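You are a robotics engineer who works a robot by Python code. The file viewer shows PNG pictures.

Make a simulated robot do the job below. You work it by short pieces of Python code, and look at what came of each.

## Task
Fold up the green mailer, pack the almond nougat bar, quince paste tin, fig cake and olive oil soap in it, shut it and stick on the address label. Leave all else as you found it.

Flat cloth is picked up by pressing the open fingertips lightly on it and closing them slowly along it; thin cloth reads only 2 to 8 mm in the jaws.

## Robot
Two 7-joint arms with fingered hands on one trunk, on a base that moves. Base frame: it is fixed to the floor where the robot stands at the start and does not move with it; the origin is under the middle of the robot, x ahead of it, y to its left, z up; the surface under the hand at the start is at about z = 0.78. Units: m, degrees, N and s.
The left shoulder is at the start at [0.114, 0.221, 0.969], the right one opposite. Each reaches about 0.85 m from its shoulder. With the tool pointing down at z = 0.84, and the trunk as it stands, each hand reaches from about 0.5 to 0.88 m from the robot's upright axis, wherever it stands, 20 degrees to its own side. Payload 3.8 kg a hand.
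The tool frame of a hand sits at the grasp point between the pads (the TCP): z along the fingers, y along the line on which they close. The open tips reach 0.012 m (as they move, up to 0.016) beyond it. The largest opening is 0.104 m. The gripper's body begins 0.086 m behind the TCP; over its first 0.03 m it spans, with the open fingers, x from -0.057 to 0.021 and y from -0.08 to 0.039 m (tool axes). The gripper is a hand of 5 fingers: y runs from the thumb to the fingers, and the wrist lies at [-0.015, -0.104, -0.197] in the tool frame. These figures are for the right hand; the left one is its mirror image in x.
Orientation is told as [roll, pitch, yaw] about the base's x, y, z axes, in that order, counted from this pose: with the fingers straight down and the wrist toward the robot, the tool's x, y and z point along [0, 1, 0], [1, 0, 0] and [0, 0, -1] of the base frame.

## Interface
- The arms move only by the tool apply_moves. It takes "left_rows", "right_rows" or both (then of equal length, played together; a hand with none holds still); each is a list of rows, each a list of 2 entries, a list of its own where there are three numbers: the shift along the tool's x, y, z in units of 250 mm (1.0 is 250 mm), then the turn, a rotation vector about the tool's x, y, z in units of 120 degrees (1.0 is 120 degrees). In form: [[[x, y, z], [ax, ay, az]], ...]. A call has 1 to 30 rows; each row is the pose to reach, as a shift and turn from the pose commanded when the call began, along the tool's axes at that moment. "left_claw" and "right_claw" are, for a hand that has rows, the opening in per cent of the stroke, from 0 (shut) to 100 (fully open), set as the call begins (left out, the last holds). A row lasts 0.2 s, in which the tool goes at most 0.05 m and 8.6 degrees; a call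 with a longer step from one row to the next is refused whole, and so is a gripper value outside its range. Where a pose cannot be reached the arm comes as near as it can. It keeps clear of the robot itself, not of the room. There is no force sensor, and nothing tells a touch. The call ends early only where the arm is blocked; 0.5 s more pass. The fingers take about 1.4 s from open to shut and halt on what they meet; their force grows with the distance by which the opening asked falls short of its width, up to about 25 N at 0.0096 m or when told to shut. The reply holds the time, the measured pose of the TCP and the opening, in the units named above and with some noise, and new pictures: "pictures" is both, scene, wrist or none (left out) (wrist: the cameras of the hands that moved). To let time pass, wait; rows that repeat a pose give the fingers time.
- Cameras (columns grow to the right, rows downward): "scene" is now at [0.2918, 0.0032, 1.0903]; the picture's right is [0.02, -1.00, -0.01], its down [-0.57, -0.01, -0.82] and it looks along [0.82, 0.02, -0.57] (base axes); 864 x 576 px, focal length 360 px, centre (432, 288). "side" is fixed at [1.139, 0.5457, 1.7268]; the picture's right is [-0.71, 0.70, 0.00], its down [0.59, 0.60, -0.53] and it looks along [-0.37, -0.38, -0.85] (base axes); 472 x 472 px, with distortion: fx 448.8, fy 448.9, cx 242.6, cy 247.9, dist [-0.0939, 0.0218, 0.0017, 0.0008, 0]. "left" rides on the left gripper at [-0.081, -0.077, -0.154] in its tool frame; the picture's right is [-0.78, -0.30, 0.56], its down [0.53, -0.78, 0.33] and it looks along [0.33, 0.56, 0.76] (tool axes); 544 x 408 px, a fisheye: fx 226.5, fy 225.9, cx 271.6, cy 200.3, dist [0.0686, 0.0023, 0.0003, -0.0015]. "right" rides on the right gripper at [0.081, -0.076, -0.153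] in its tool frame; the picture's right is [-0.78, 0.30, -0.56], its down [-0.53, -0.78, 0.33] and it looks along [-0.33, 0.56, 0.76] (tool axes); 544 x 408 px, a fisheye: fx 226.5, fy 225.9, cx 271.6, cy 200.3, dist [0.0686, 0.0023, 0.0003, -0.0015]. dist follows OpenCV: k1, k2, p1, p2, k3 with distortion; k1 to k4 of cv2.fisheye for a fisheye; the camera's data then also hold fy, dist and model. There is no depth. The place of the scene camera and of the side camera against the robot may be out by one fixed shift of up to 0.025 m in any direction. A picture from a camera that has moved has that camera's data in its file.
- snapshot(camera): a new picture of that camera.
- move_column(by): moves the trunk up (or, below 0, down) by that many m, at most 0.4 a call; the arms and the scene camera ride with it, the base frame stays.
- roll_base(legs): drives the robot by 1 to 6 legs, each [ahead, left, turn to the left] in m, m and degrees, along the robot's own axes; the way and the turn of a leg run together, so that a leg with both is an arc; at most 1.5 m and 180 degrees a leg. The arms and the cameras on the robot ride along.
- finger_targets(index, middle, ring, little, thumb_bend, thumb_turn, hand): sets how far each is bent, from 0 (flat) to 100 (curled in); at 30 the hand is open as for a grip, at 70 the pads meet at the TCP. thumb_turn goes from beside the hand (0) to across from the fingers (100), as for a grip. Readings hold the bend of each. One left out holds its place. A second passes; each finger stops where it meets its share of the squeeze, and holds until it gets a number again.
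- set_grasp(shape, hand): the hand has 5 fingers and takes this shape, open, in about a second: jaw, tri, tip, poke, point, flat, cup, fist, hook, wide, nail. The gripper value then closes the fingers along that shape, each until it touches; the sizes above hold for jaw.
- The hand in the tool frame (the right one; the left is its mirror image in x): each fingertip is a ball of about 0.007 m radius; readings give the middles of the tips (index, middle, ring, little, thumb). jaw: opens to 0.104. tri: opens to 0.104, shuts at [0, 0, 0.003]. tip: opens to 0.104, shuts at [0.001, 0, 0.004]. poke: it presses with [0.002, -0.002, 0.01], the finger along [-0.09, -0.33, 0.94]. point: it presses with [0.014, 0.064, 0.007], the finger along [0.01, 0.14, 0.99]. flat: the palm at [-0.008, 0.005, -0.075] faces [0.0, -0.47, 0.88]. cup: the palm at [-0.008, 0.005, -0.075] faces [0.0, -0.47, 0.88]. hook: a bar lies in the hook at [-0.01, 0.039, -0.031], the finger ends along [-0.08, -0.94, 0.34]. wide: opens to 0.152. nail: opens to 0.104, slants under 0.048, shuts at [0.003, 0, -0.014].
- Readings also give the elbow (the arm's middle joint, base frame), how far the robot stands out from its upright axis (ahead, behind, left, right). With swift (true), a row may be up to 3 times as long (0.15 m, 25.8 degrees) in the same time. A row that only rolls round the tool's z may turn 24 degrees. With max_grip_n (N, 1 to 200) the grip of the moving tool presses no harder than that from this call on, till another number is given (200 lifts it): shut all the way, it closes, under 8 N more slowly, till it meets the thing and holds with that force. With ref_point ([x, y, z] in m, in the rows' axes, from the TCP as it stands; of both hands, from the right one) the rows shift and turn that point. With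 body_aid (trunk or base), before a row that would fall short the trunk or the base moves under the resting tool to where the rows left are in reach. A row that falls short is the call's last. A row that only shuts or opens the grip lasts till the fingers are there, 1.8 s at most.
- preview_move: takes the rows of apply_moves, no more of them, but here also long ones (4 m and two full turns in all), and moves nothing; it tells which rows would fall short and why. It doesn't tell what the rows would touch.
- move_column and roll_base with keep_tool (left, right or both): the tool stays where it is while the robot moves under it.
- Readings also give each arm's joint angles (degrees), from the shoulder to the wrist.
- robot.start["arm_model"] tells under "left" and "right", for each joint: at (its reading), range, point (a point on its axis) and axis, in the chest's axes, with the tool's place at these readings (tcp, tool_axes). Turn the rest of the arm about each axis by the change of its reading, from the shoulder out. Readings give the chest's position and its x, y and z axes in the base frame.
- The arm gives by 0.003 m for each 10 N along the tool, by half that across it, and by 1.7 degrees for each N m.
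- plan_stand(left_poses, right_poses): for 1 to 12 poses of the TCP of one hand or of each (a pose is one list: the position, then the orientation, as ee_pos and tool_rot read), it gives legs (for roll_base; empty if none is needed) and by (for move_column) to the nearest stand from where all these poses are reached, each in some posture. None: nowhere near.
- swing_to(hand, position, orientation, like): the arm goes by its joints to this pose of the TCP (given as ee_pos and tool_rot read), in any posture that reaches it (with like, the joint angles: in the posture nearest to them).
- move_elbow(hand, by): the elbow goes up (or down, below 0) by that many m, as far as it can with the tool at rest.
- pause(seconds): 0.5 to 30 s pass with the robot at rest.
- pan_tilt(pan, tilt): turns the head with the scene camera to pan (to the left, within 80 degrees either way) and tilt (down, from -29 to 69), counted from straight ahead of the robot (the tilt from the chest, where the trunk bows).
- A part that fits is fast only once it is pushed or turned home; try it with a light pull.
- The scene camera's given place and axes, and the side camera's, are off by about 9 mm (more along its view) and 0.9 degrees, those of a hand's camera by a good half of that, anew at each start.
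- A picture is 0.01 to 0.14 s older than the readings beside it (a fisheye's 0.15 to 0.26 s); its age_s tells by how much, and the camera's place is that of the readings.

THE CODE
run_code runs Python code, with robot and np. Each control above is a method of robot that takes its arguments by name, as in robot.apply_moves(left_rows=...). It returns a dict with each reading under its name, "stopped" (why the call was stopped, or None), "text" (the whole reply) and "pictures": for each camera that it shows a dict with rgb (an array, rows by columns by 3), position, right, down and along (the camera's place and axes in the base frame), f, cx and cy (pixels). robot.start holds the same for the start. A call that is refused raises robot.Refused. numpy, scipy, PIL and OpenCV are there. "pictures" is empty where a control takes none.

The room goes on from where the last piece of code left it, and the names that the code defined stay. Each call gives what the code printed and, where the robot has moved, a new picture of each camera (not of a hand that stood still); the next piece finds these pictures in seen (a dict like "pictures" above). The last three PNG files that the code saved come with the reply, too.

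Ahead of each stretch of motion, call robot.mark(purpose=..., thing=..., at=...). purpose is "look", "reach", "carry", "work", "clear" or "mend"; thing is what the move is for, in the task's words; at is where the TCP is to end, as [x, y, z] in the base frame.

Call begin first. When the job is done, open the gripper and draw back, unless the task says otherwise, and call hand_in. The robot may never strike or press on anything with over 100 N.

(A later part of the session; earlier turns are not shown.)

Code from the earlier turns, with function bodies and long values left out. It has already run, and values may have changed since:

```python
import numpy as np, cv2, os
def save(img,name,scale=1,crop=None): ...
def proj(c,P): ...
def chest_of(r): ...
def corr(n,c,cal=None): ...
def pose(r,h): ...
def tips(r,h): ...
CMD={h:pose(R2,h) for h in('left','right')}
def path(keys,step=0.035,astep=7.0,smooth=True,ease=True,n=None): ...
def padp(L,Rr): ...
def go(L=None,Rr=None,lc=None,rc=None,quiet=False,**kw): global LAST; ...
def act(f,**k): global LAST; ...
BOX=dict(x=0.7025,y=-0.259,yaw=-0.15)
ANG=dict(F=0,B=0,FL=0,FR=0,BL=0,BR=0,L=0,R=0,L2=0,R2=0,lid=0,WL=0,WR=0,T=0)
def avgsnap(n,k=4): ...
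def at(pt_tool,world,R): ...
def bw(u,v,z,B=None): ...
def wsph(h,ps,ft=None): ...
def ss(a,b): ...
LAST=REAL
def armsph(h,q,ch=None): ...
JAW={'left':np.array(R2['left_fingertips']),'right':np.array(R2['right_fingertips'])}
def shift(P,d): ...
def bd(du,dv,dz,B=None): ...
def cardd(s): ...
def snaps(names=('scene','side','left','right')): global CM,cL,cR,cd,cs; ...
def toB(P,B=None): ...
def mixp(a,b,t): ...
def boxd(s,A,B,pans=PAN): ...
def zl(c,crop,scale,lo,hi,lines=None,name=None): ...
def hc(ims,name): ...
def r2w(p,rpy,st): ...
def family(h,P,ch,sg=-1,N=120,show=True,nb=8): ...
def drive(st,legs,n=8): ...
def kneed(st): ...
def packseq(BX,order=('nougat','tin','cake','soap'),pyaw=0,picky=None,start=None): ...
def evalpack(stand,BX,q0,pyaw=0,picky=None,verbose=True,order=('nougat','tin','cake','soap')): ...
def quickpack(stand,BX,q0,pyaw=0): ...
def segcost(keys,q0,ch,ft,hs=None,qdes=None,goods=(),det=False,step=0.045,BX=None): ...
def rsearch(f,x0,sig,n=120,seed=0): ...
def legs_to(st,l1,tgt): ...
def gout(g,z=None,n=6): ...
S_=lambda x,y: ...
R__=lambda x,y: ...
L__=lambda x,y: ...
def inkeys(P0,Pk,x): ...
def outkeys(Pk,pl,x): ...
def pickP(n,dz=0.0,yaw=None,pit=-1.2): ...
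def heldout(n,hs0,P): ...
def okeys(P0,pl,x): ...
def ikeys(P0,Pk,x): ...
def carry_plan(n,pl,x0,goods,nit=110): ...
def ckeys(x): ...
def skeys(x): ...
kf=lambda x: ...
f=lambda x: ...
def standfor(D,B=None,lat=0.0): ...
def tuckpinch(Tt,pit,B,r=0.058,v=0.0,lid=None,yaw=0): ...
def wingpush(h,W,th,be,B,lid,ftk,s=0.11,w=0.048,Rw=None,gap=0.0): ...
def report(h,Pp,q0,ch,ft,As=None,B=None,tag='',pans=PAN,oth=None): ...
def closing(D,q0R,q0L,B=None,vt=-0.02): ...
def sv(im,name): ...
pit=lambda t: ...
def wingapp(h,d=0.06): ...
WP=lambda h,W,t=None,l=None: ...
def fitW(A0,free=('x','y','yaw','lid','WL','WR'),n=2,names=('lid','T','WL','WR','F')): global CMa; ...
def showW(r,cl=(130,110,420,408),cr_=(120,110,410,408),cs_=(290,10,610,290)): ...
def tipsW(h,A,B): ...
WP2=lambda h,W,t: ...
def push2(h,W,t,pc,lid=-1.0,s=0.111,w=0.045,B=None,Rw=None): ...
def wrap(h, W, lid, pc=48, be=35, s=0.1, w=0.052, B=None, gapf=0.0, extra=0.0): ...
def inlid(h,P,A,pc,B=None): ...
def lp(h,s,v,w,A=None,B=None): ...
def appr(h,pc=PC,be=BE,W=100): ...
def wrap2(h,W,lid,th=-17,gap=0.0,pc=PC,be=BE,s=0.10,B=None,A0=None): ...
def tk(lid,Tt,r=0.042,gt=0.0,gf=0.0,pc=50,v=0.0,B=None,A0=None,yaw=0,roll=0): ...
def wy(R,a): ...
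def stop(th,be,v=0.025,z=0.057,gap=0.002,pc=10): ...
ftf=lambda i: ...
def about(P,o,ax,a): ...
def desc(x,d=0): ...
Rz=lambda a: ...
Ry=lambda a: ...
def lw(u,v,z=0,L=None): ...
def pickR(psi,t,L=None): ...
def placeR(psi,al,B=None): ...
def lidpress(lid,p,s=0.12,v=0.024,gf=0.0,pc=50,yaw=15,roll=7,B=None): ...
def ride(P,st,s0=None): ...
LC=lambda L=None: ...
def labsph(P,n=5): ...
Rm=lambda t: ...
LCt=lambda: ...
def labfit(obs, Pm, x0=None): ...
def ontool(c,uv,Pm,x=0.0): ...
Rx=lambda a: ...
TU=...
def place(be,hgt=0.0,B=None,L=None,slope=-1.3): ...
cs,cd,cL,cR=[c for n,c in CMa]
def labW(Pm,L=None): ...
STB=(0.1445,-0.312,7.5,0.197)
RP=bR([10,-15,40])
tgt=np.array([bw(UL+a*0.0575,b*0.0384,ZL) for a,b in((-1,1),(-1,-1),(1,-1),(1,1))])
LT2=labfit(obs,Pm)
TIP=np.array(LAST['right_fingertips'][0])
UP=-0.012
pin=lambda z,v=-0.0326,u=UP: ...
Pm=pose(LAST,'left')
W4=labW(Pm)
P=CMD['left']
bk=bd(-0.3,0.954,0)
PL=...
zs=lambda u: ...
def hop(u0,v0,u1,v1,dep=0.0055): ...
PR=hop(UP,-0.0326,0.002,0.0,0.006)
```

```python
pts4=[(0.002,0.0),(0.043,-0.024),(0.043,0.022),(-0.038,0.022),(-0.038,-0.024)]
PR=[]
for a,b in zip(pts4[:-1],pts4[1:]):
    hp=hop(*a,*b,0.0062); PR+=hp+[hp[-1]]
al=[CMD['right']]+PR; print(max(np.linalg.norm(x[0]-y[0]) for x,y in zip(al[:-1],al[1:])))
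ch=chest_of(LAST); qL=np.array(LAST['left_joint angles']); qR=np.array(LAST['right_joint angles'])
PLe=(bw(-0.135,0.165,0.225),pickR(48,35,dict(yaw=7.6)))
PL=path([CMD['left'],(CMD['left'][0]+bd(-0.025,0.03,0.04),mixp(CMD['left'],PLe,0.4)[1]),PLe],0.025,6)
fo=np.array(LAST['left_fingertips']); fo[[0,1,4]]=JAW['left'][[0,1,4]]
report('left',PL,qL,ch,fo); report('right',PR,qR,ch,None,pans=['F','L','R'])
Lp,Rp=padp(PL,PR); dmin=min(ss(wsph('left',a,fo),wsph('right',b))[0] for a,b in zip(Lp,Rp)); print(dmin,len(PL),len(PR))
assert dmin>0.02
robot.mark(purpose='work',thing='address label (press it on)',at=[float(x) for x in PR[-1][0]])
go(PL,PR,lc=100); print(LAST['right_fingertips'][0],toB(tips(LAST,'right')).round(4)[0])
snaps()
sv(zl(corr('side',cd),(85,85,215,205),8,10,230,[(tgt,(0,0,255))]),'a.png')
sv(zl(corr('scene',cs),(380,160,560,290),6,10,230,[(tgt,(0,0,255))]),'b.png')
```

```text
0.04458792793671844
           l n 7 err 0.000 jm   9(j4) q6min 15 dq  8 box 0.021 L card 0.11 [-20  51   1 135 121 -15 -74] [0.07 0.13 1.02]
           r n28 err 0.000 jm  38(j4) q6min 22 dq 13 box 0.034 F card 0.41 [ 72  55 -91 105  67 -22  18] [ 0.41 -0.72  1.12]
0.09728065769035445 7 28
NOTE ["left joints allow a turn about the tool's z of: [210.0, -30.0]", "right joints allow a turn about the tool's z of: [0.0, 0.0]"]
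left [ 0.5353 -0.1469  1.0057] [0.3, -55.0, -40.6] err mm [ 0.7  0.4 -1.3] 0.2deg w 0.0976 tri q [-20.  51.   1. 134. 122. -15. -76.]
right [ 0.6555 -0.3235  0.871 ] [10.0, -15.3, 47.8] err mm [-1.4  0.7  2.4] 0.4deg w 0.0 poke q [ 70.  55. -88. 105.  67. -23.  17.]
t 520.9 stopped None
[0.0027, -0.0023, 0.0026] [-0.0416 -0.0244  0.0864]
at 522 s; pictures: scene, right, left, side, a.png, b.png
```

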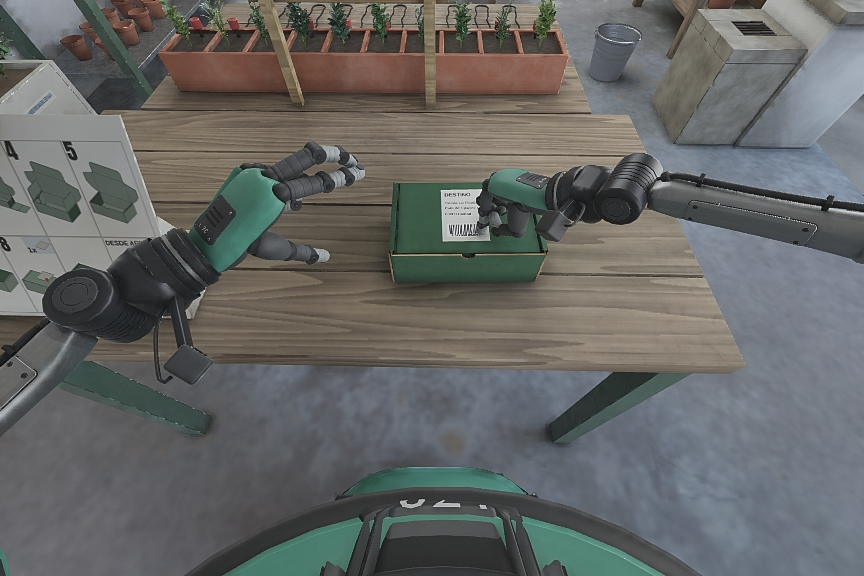

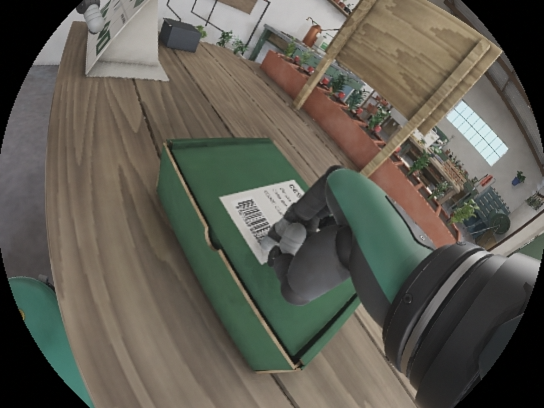

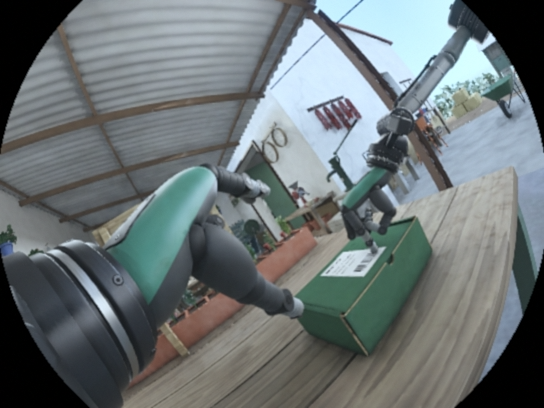

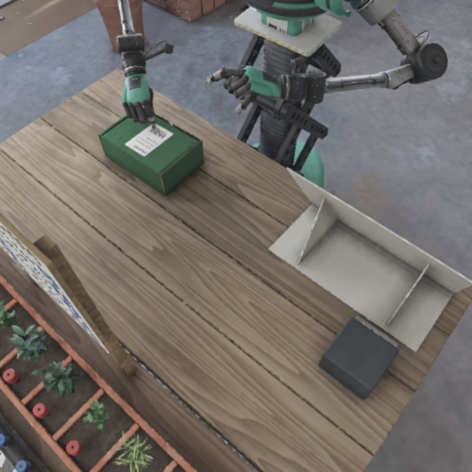

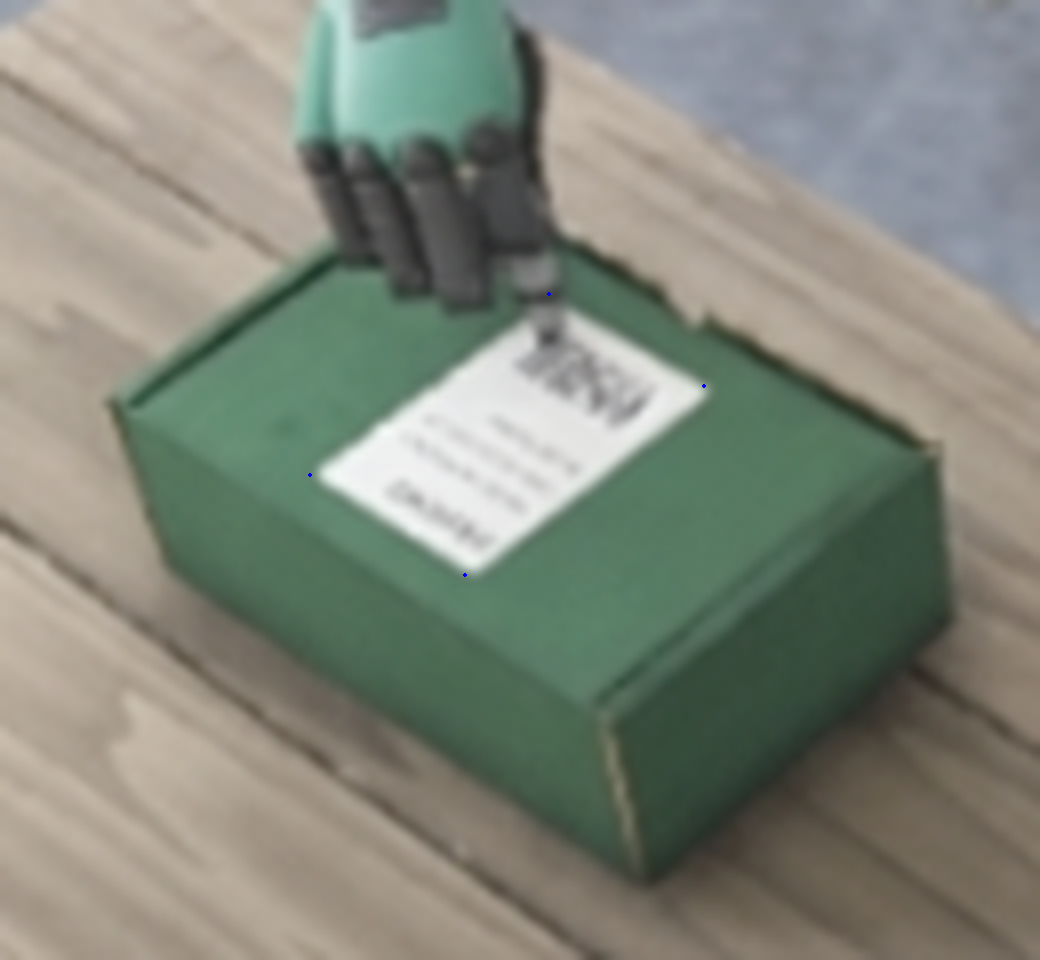

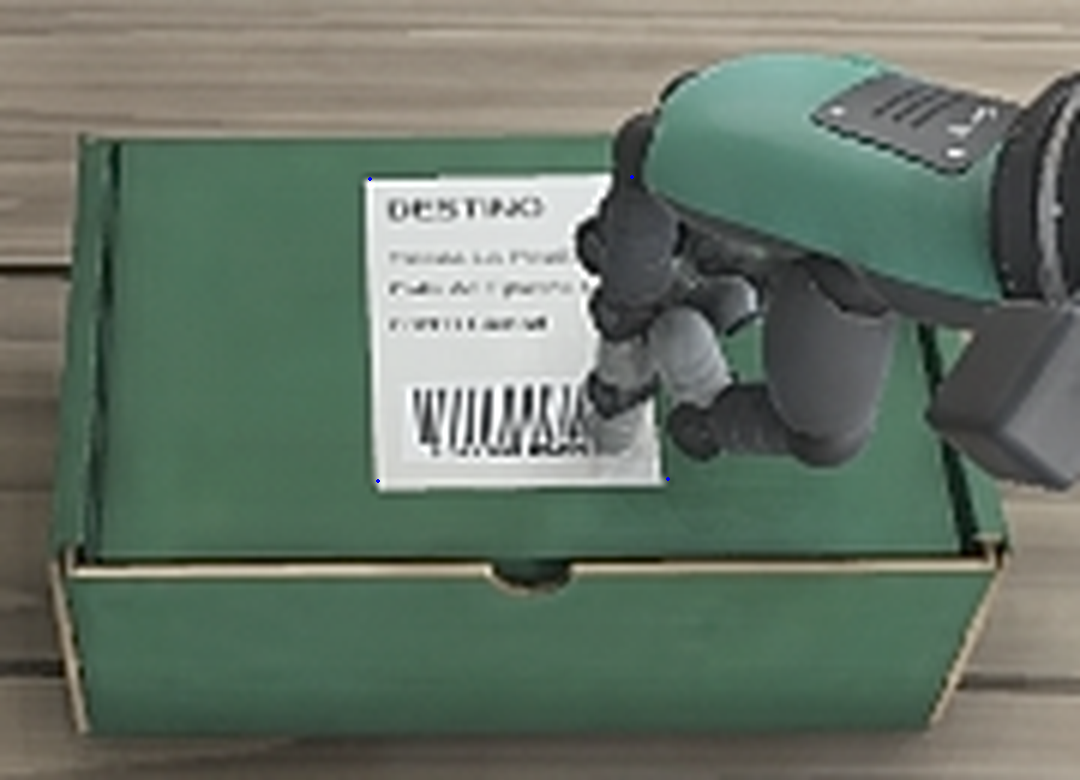

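```python
before=(cs,cd)
u0,v0=-0.038,-0.024; z=zs(u0)-0.0042
PR=[pin(z,v0+d,u0) for d in(0.001,0.005,0.009,0.012)]
robot.mark(purpose='work',thing='address label (rub to see that it holds)',at=[float(x) for x in PR[-1][0]])
go(None,PR); print(LAST['right_fingertips'][0],toB(tips(LAST,'right')).round(4)[0])
snaps()
sv(zl(corr('side',cd),(85,85,215,205),8,10,230,[(tgt,(0,0,255))]),'a.png')
sv(zl(corr('scene',cs),(380,160,560,290),6,10,230,[(tgt,(0,0,255))]),'b.png')
```

```text
NOTE ["right joints allow a turn about the tool's z of: [160.0, 0.0]"]
left [ 0.5354 -0.147   1.0058] [0.3, -55.0, -40.6] err mm [ 0.8  0.3 -1.2] 0.2deg w 0.0976 tri q [-20.  51.   1. 134. 122. -15. -76.]
right [ 0.6558 -0.3153  0.8726] [9.8, -15.2, 47.7] err mm [ 0.5 -3.   2. ] 0.3deg w 0.0 poke q [ 69.  54. -88. 105.  64. -24.  20.]
t 523.4 stopped None
[0.0024, 0.0035, 0.0029] [-0.0357 -0.0128  0.0892]
at 525 s; pictures: scene, right, side, a.png, b.png
```

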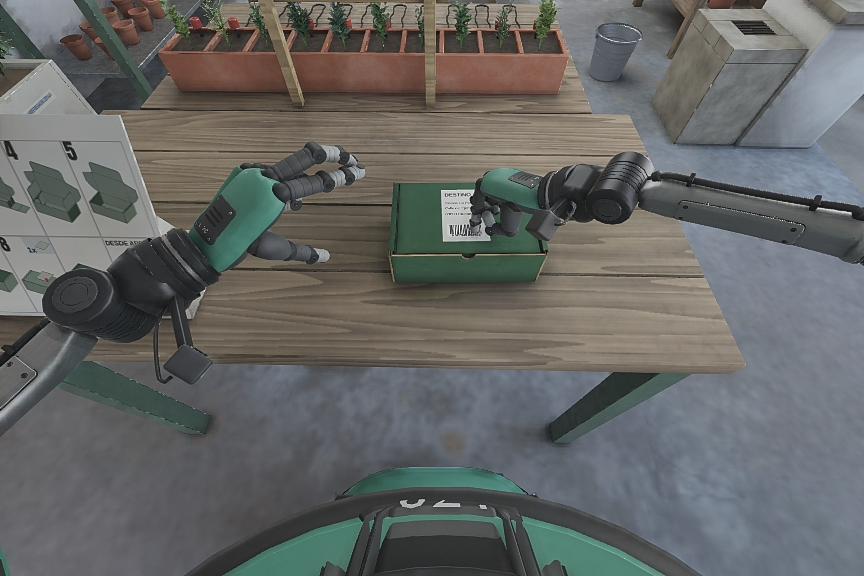

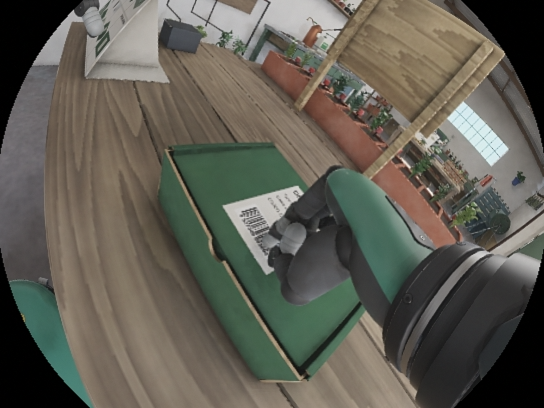

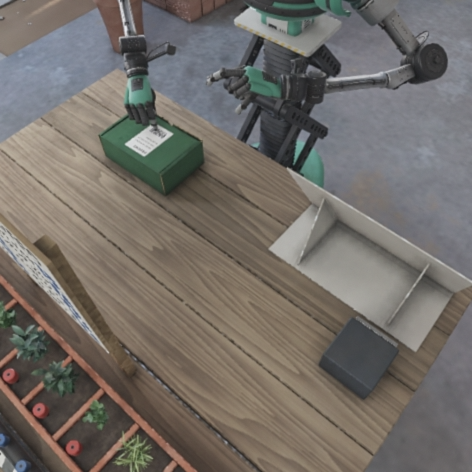

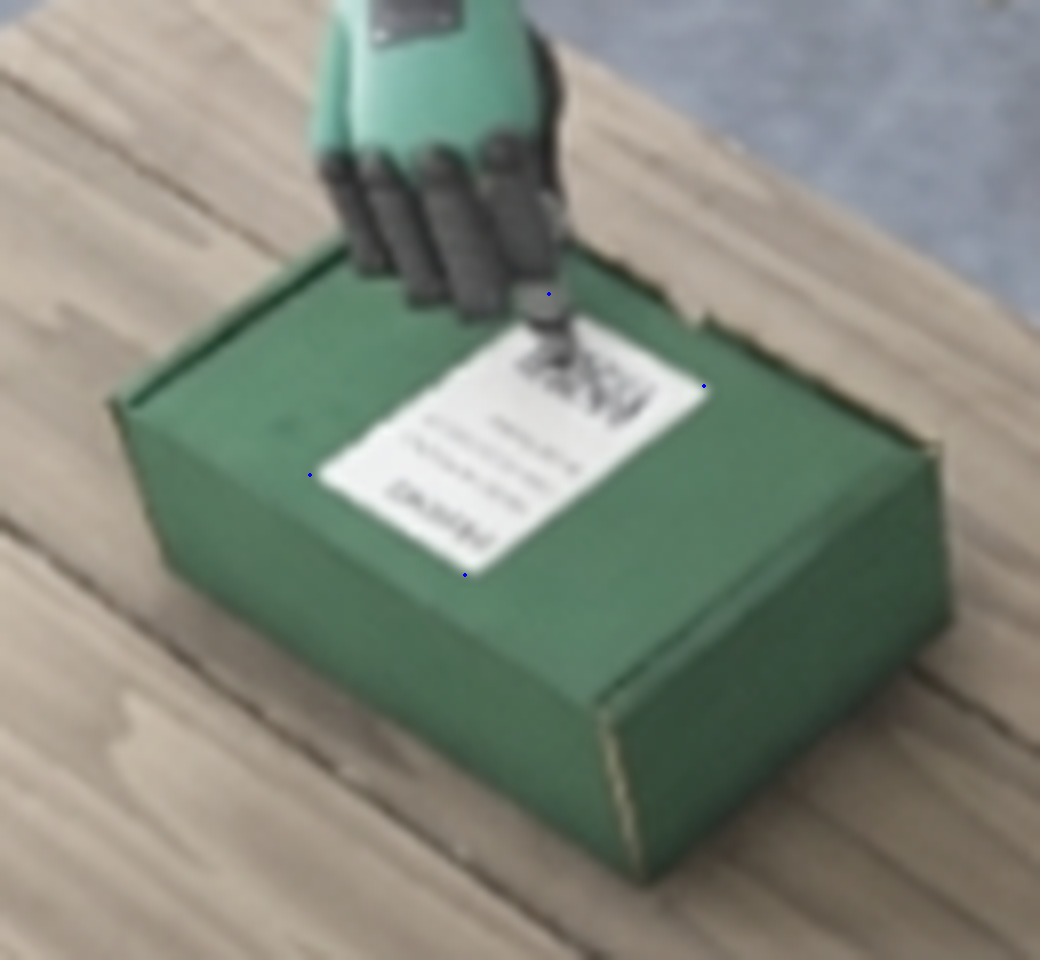

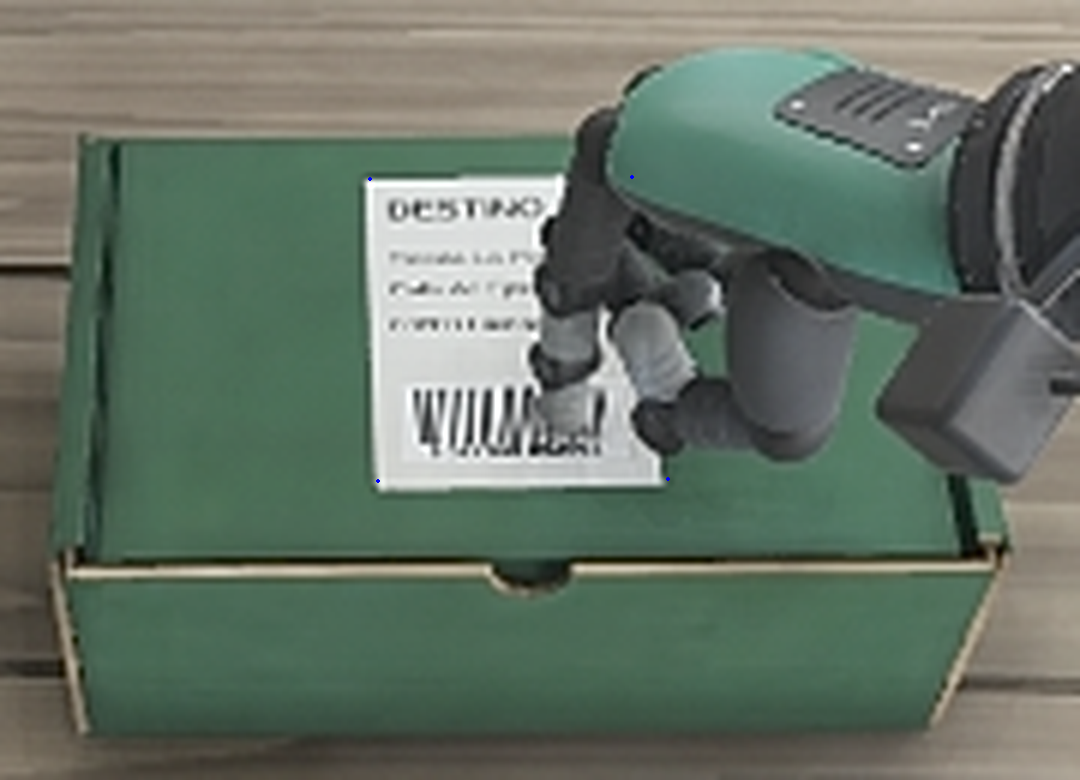

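```python
P0=CMD['right']; PTR=r2w((0.49,-0.29,0.985),(5,-15,45),STB)
PR=path([P0,shift(P0,[0,-0.002,0.02]),(P0[0]+[0.002,-0.05,0.07],mixp(P0,PTR,0.4)[1]),PTR],0.04,7)
report('right',PR,np.array(LAST['right_joint angles']),chest_of(LAST),None,pans=['F','L','R'])
robot.mark(purpose='clear',thing='green mailer',at=[float(x) for x in PR[-1][0]])
go(None,PR); act(robot.set_grasp,shape='jaw',hand='right'); print(LAST['right_grip_width'],LAST['left_grip_width'],LAST['time_s'])
snaps()
sv(zl(cd,(85,85,215,205),8,10,230),'a.png')
sv(zl(cs,(380,160,560,290),6,10,220),'b.png')
uv=proj(corr('right',cR),bw(0,0,0.05)); u,v=np.ravel(uv).astype(int); sv(zl(cR,(max(0,u-90),max(0,v-90),u+90,v+90),6,10,220),'c.png')
```

```text
r n 8 err 0.000 jm  32(j4) q6min 26 dq 11 box 0.044 F card 0.45 [ 76  84 -79 105 122 -41 -41] [ 0.3  -0.8   1.19]
NOTE ["right joints allow a turn about the tool's z of: [180.0, -150.0]"]
left [ 0.5357 -0.1465  1.0053] [0.3, -55.2, -40.5] err mm [ 1.1  0.8 -1.7] 0.3deg w 0.0976 tri q [-20.  51.   1. 135. 122. -15. -76.]
right [ 0.6663 -0.537   0.9842] [5.1, -15.0, 52.5] err mm [-1.9 -1.4 -0.8] 0.1deg w 0.0 poke q [ 74.  84. -76. 105. 122. -41. -42.]
t 526.8 stopped None
0.0971 0.0976 527.8
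at 529 s; pictures: scene, right, side, a.png, b.png, c.png
```

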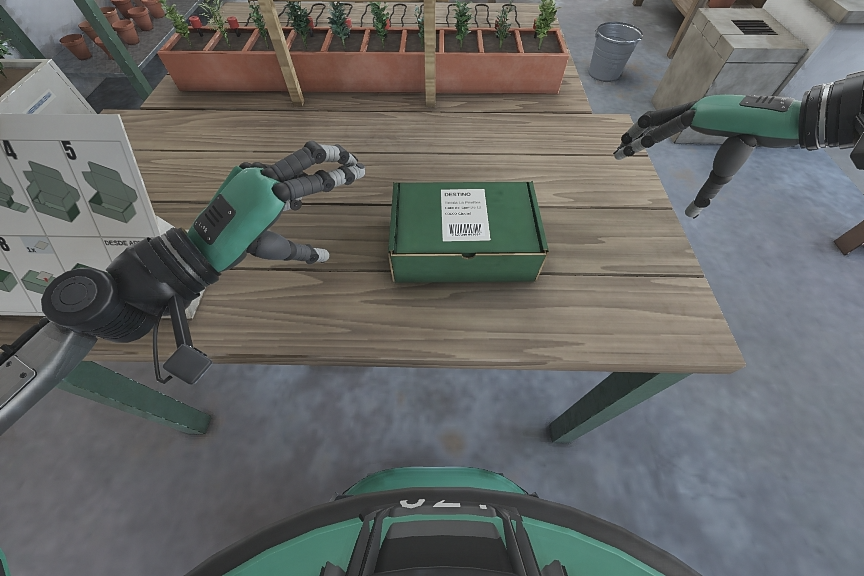

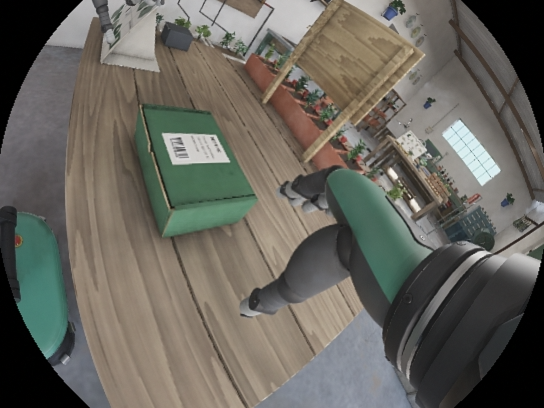

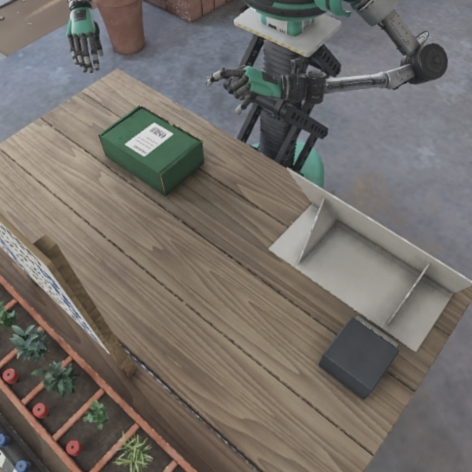

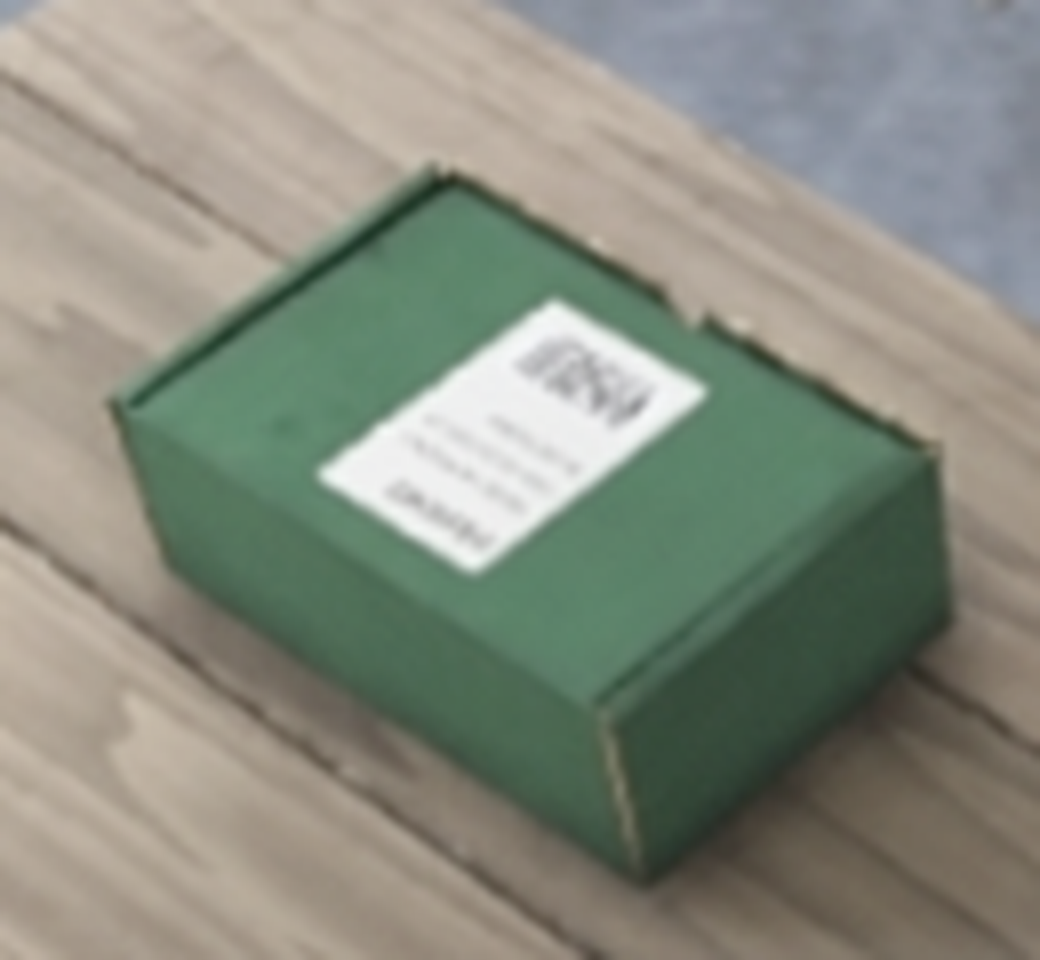

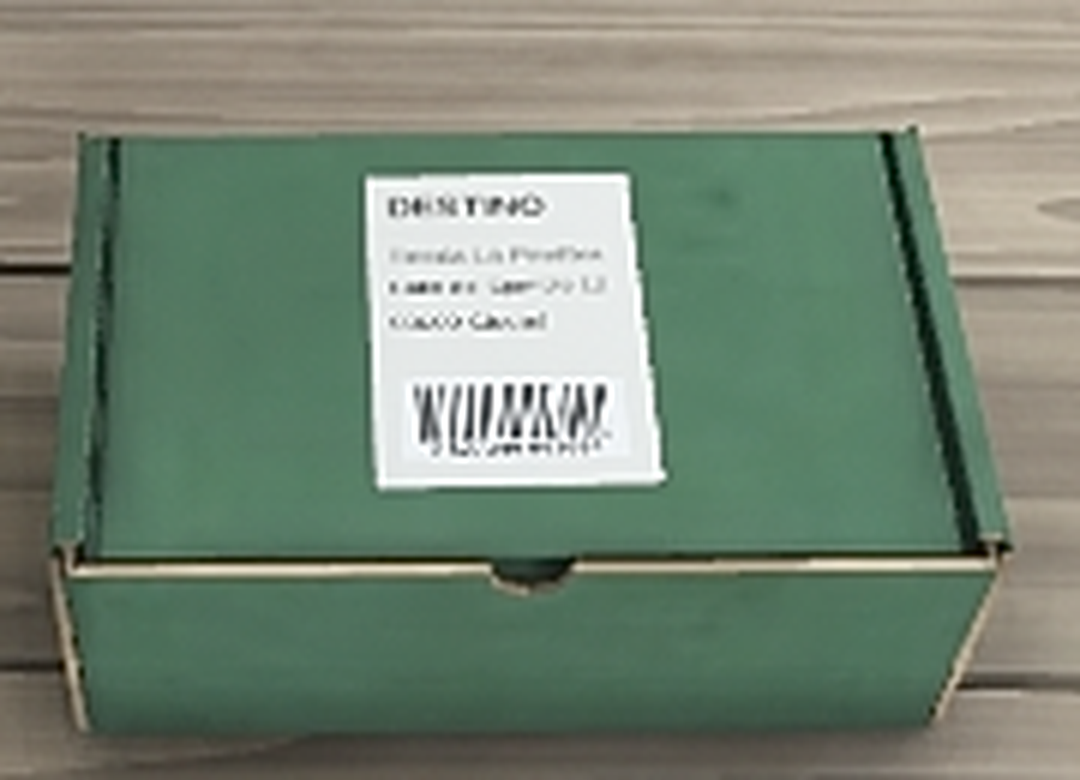

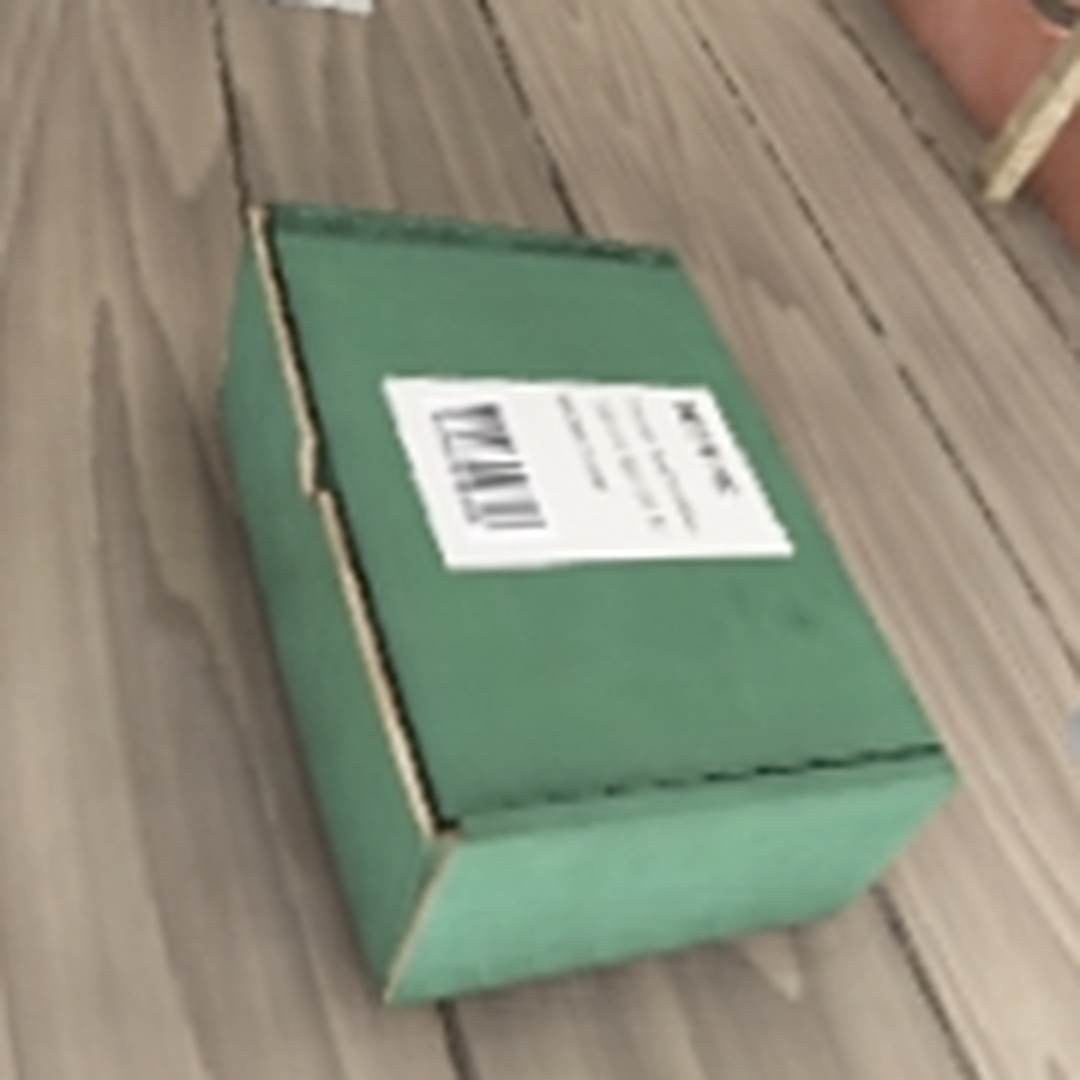

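```python
s0=robot.start['pictures']['side']['rgb']; s1=avgsnap('side',3)['rgb']
save(np.hstack([s0,s1]),'a.png',scale=1.5)
for h in('left','right'):
    s=np.vstack([wsph(h,pose(LAST,h)),armsph(h,np.array(LAST[h+'_joint angles']))]); print(h,boxd(s,ANG,BOX),cardd(s).min().round(3),LAST[h+'_grip_width'])
```

```text
left (np.float64(0.12523746080954423), 'L') 0.211 0.0976
right (np.float64(0.14136705645455572), 'R') 0.634 0.0971
at 531 s; pictures: a.png
```

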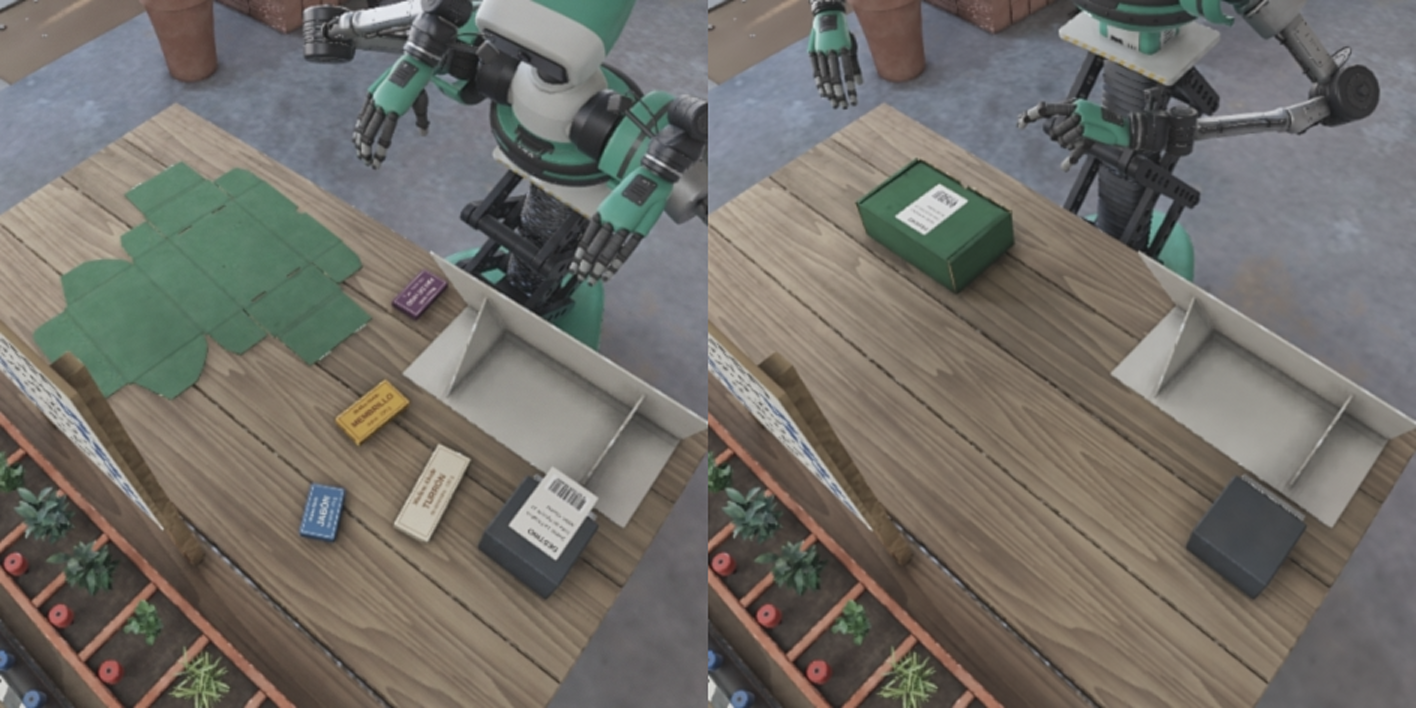

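Request:
hand_in()

```text
Handed in.
```

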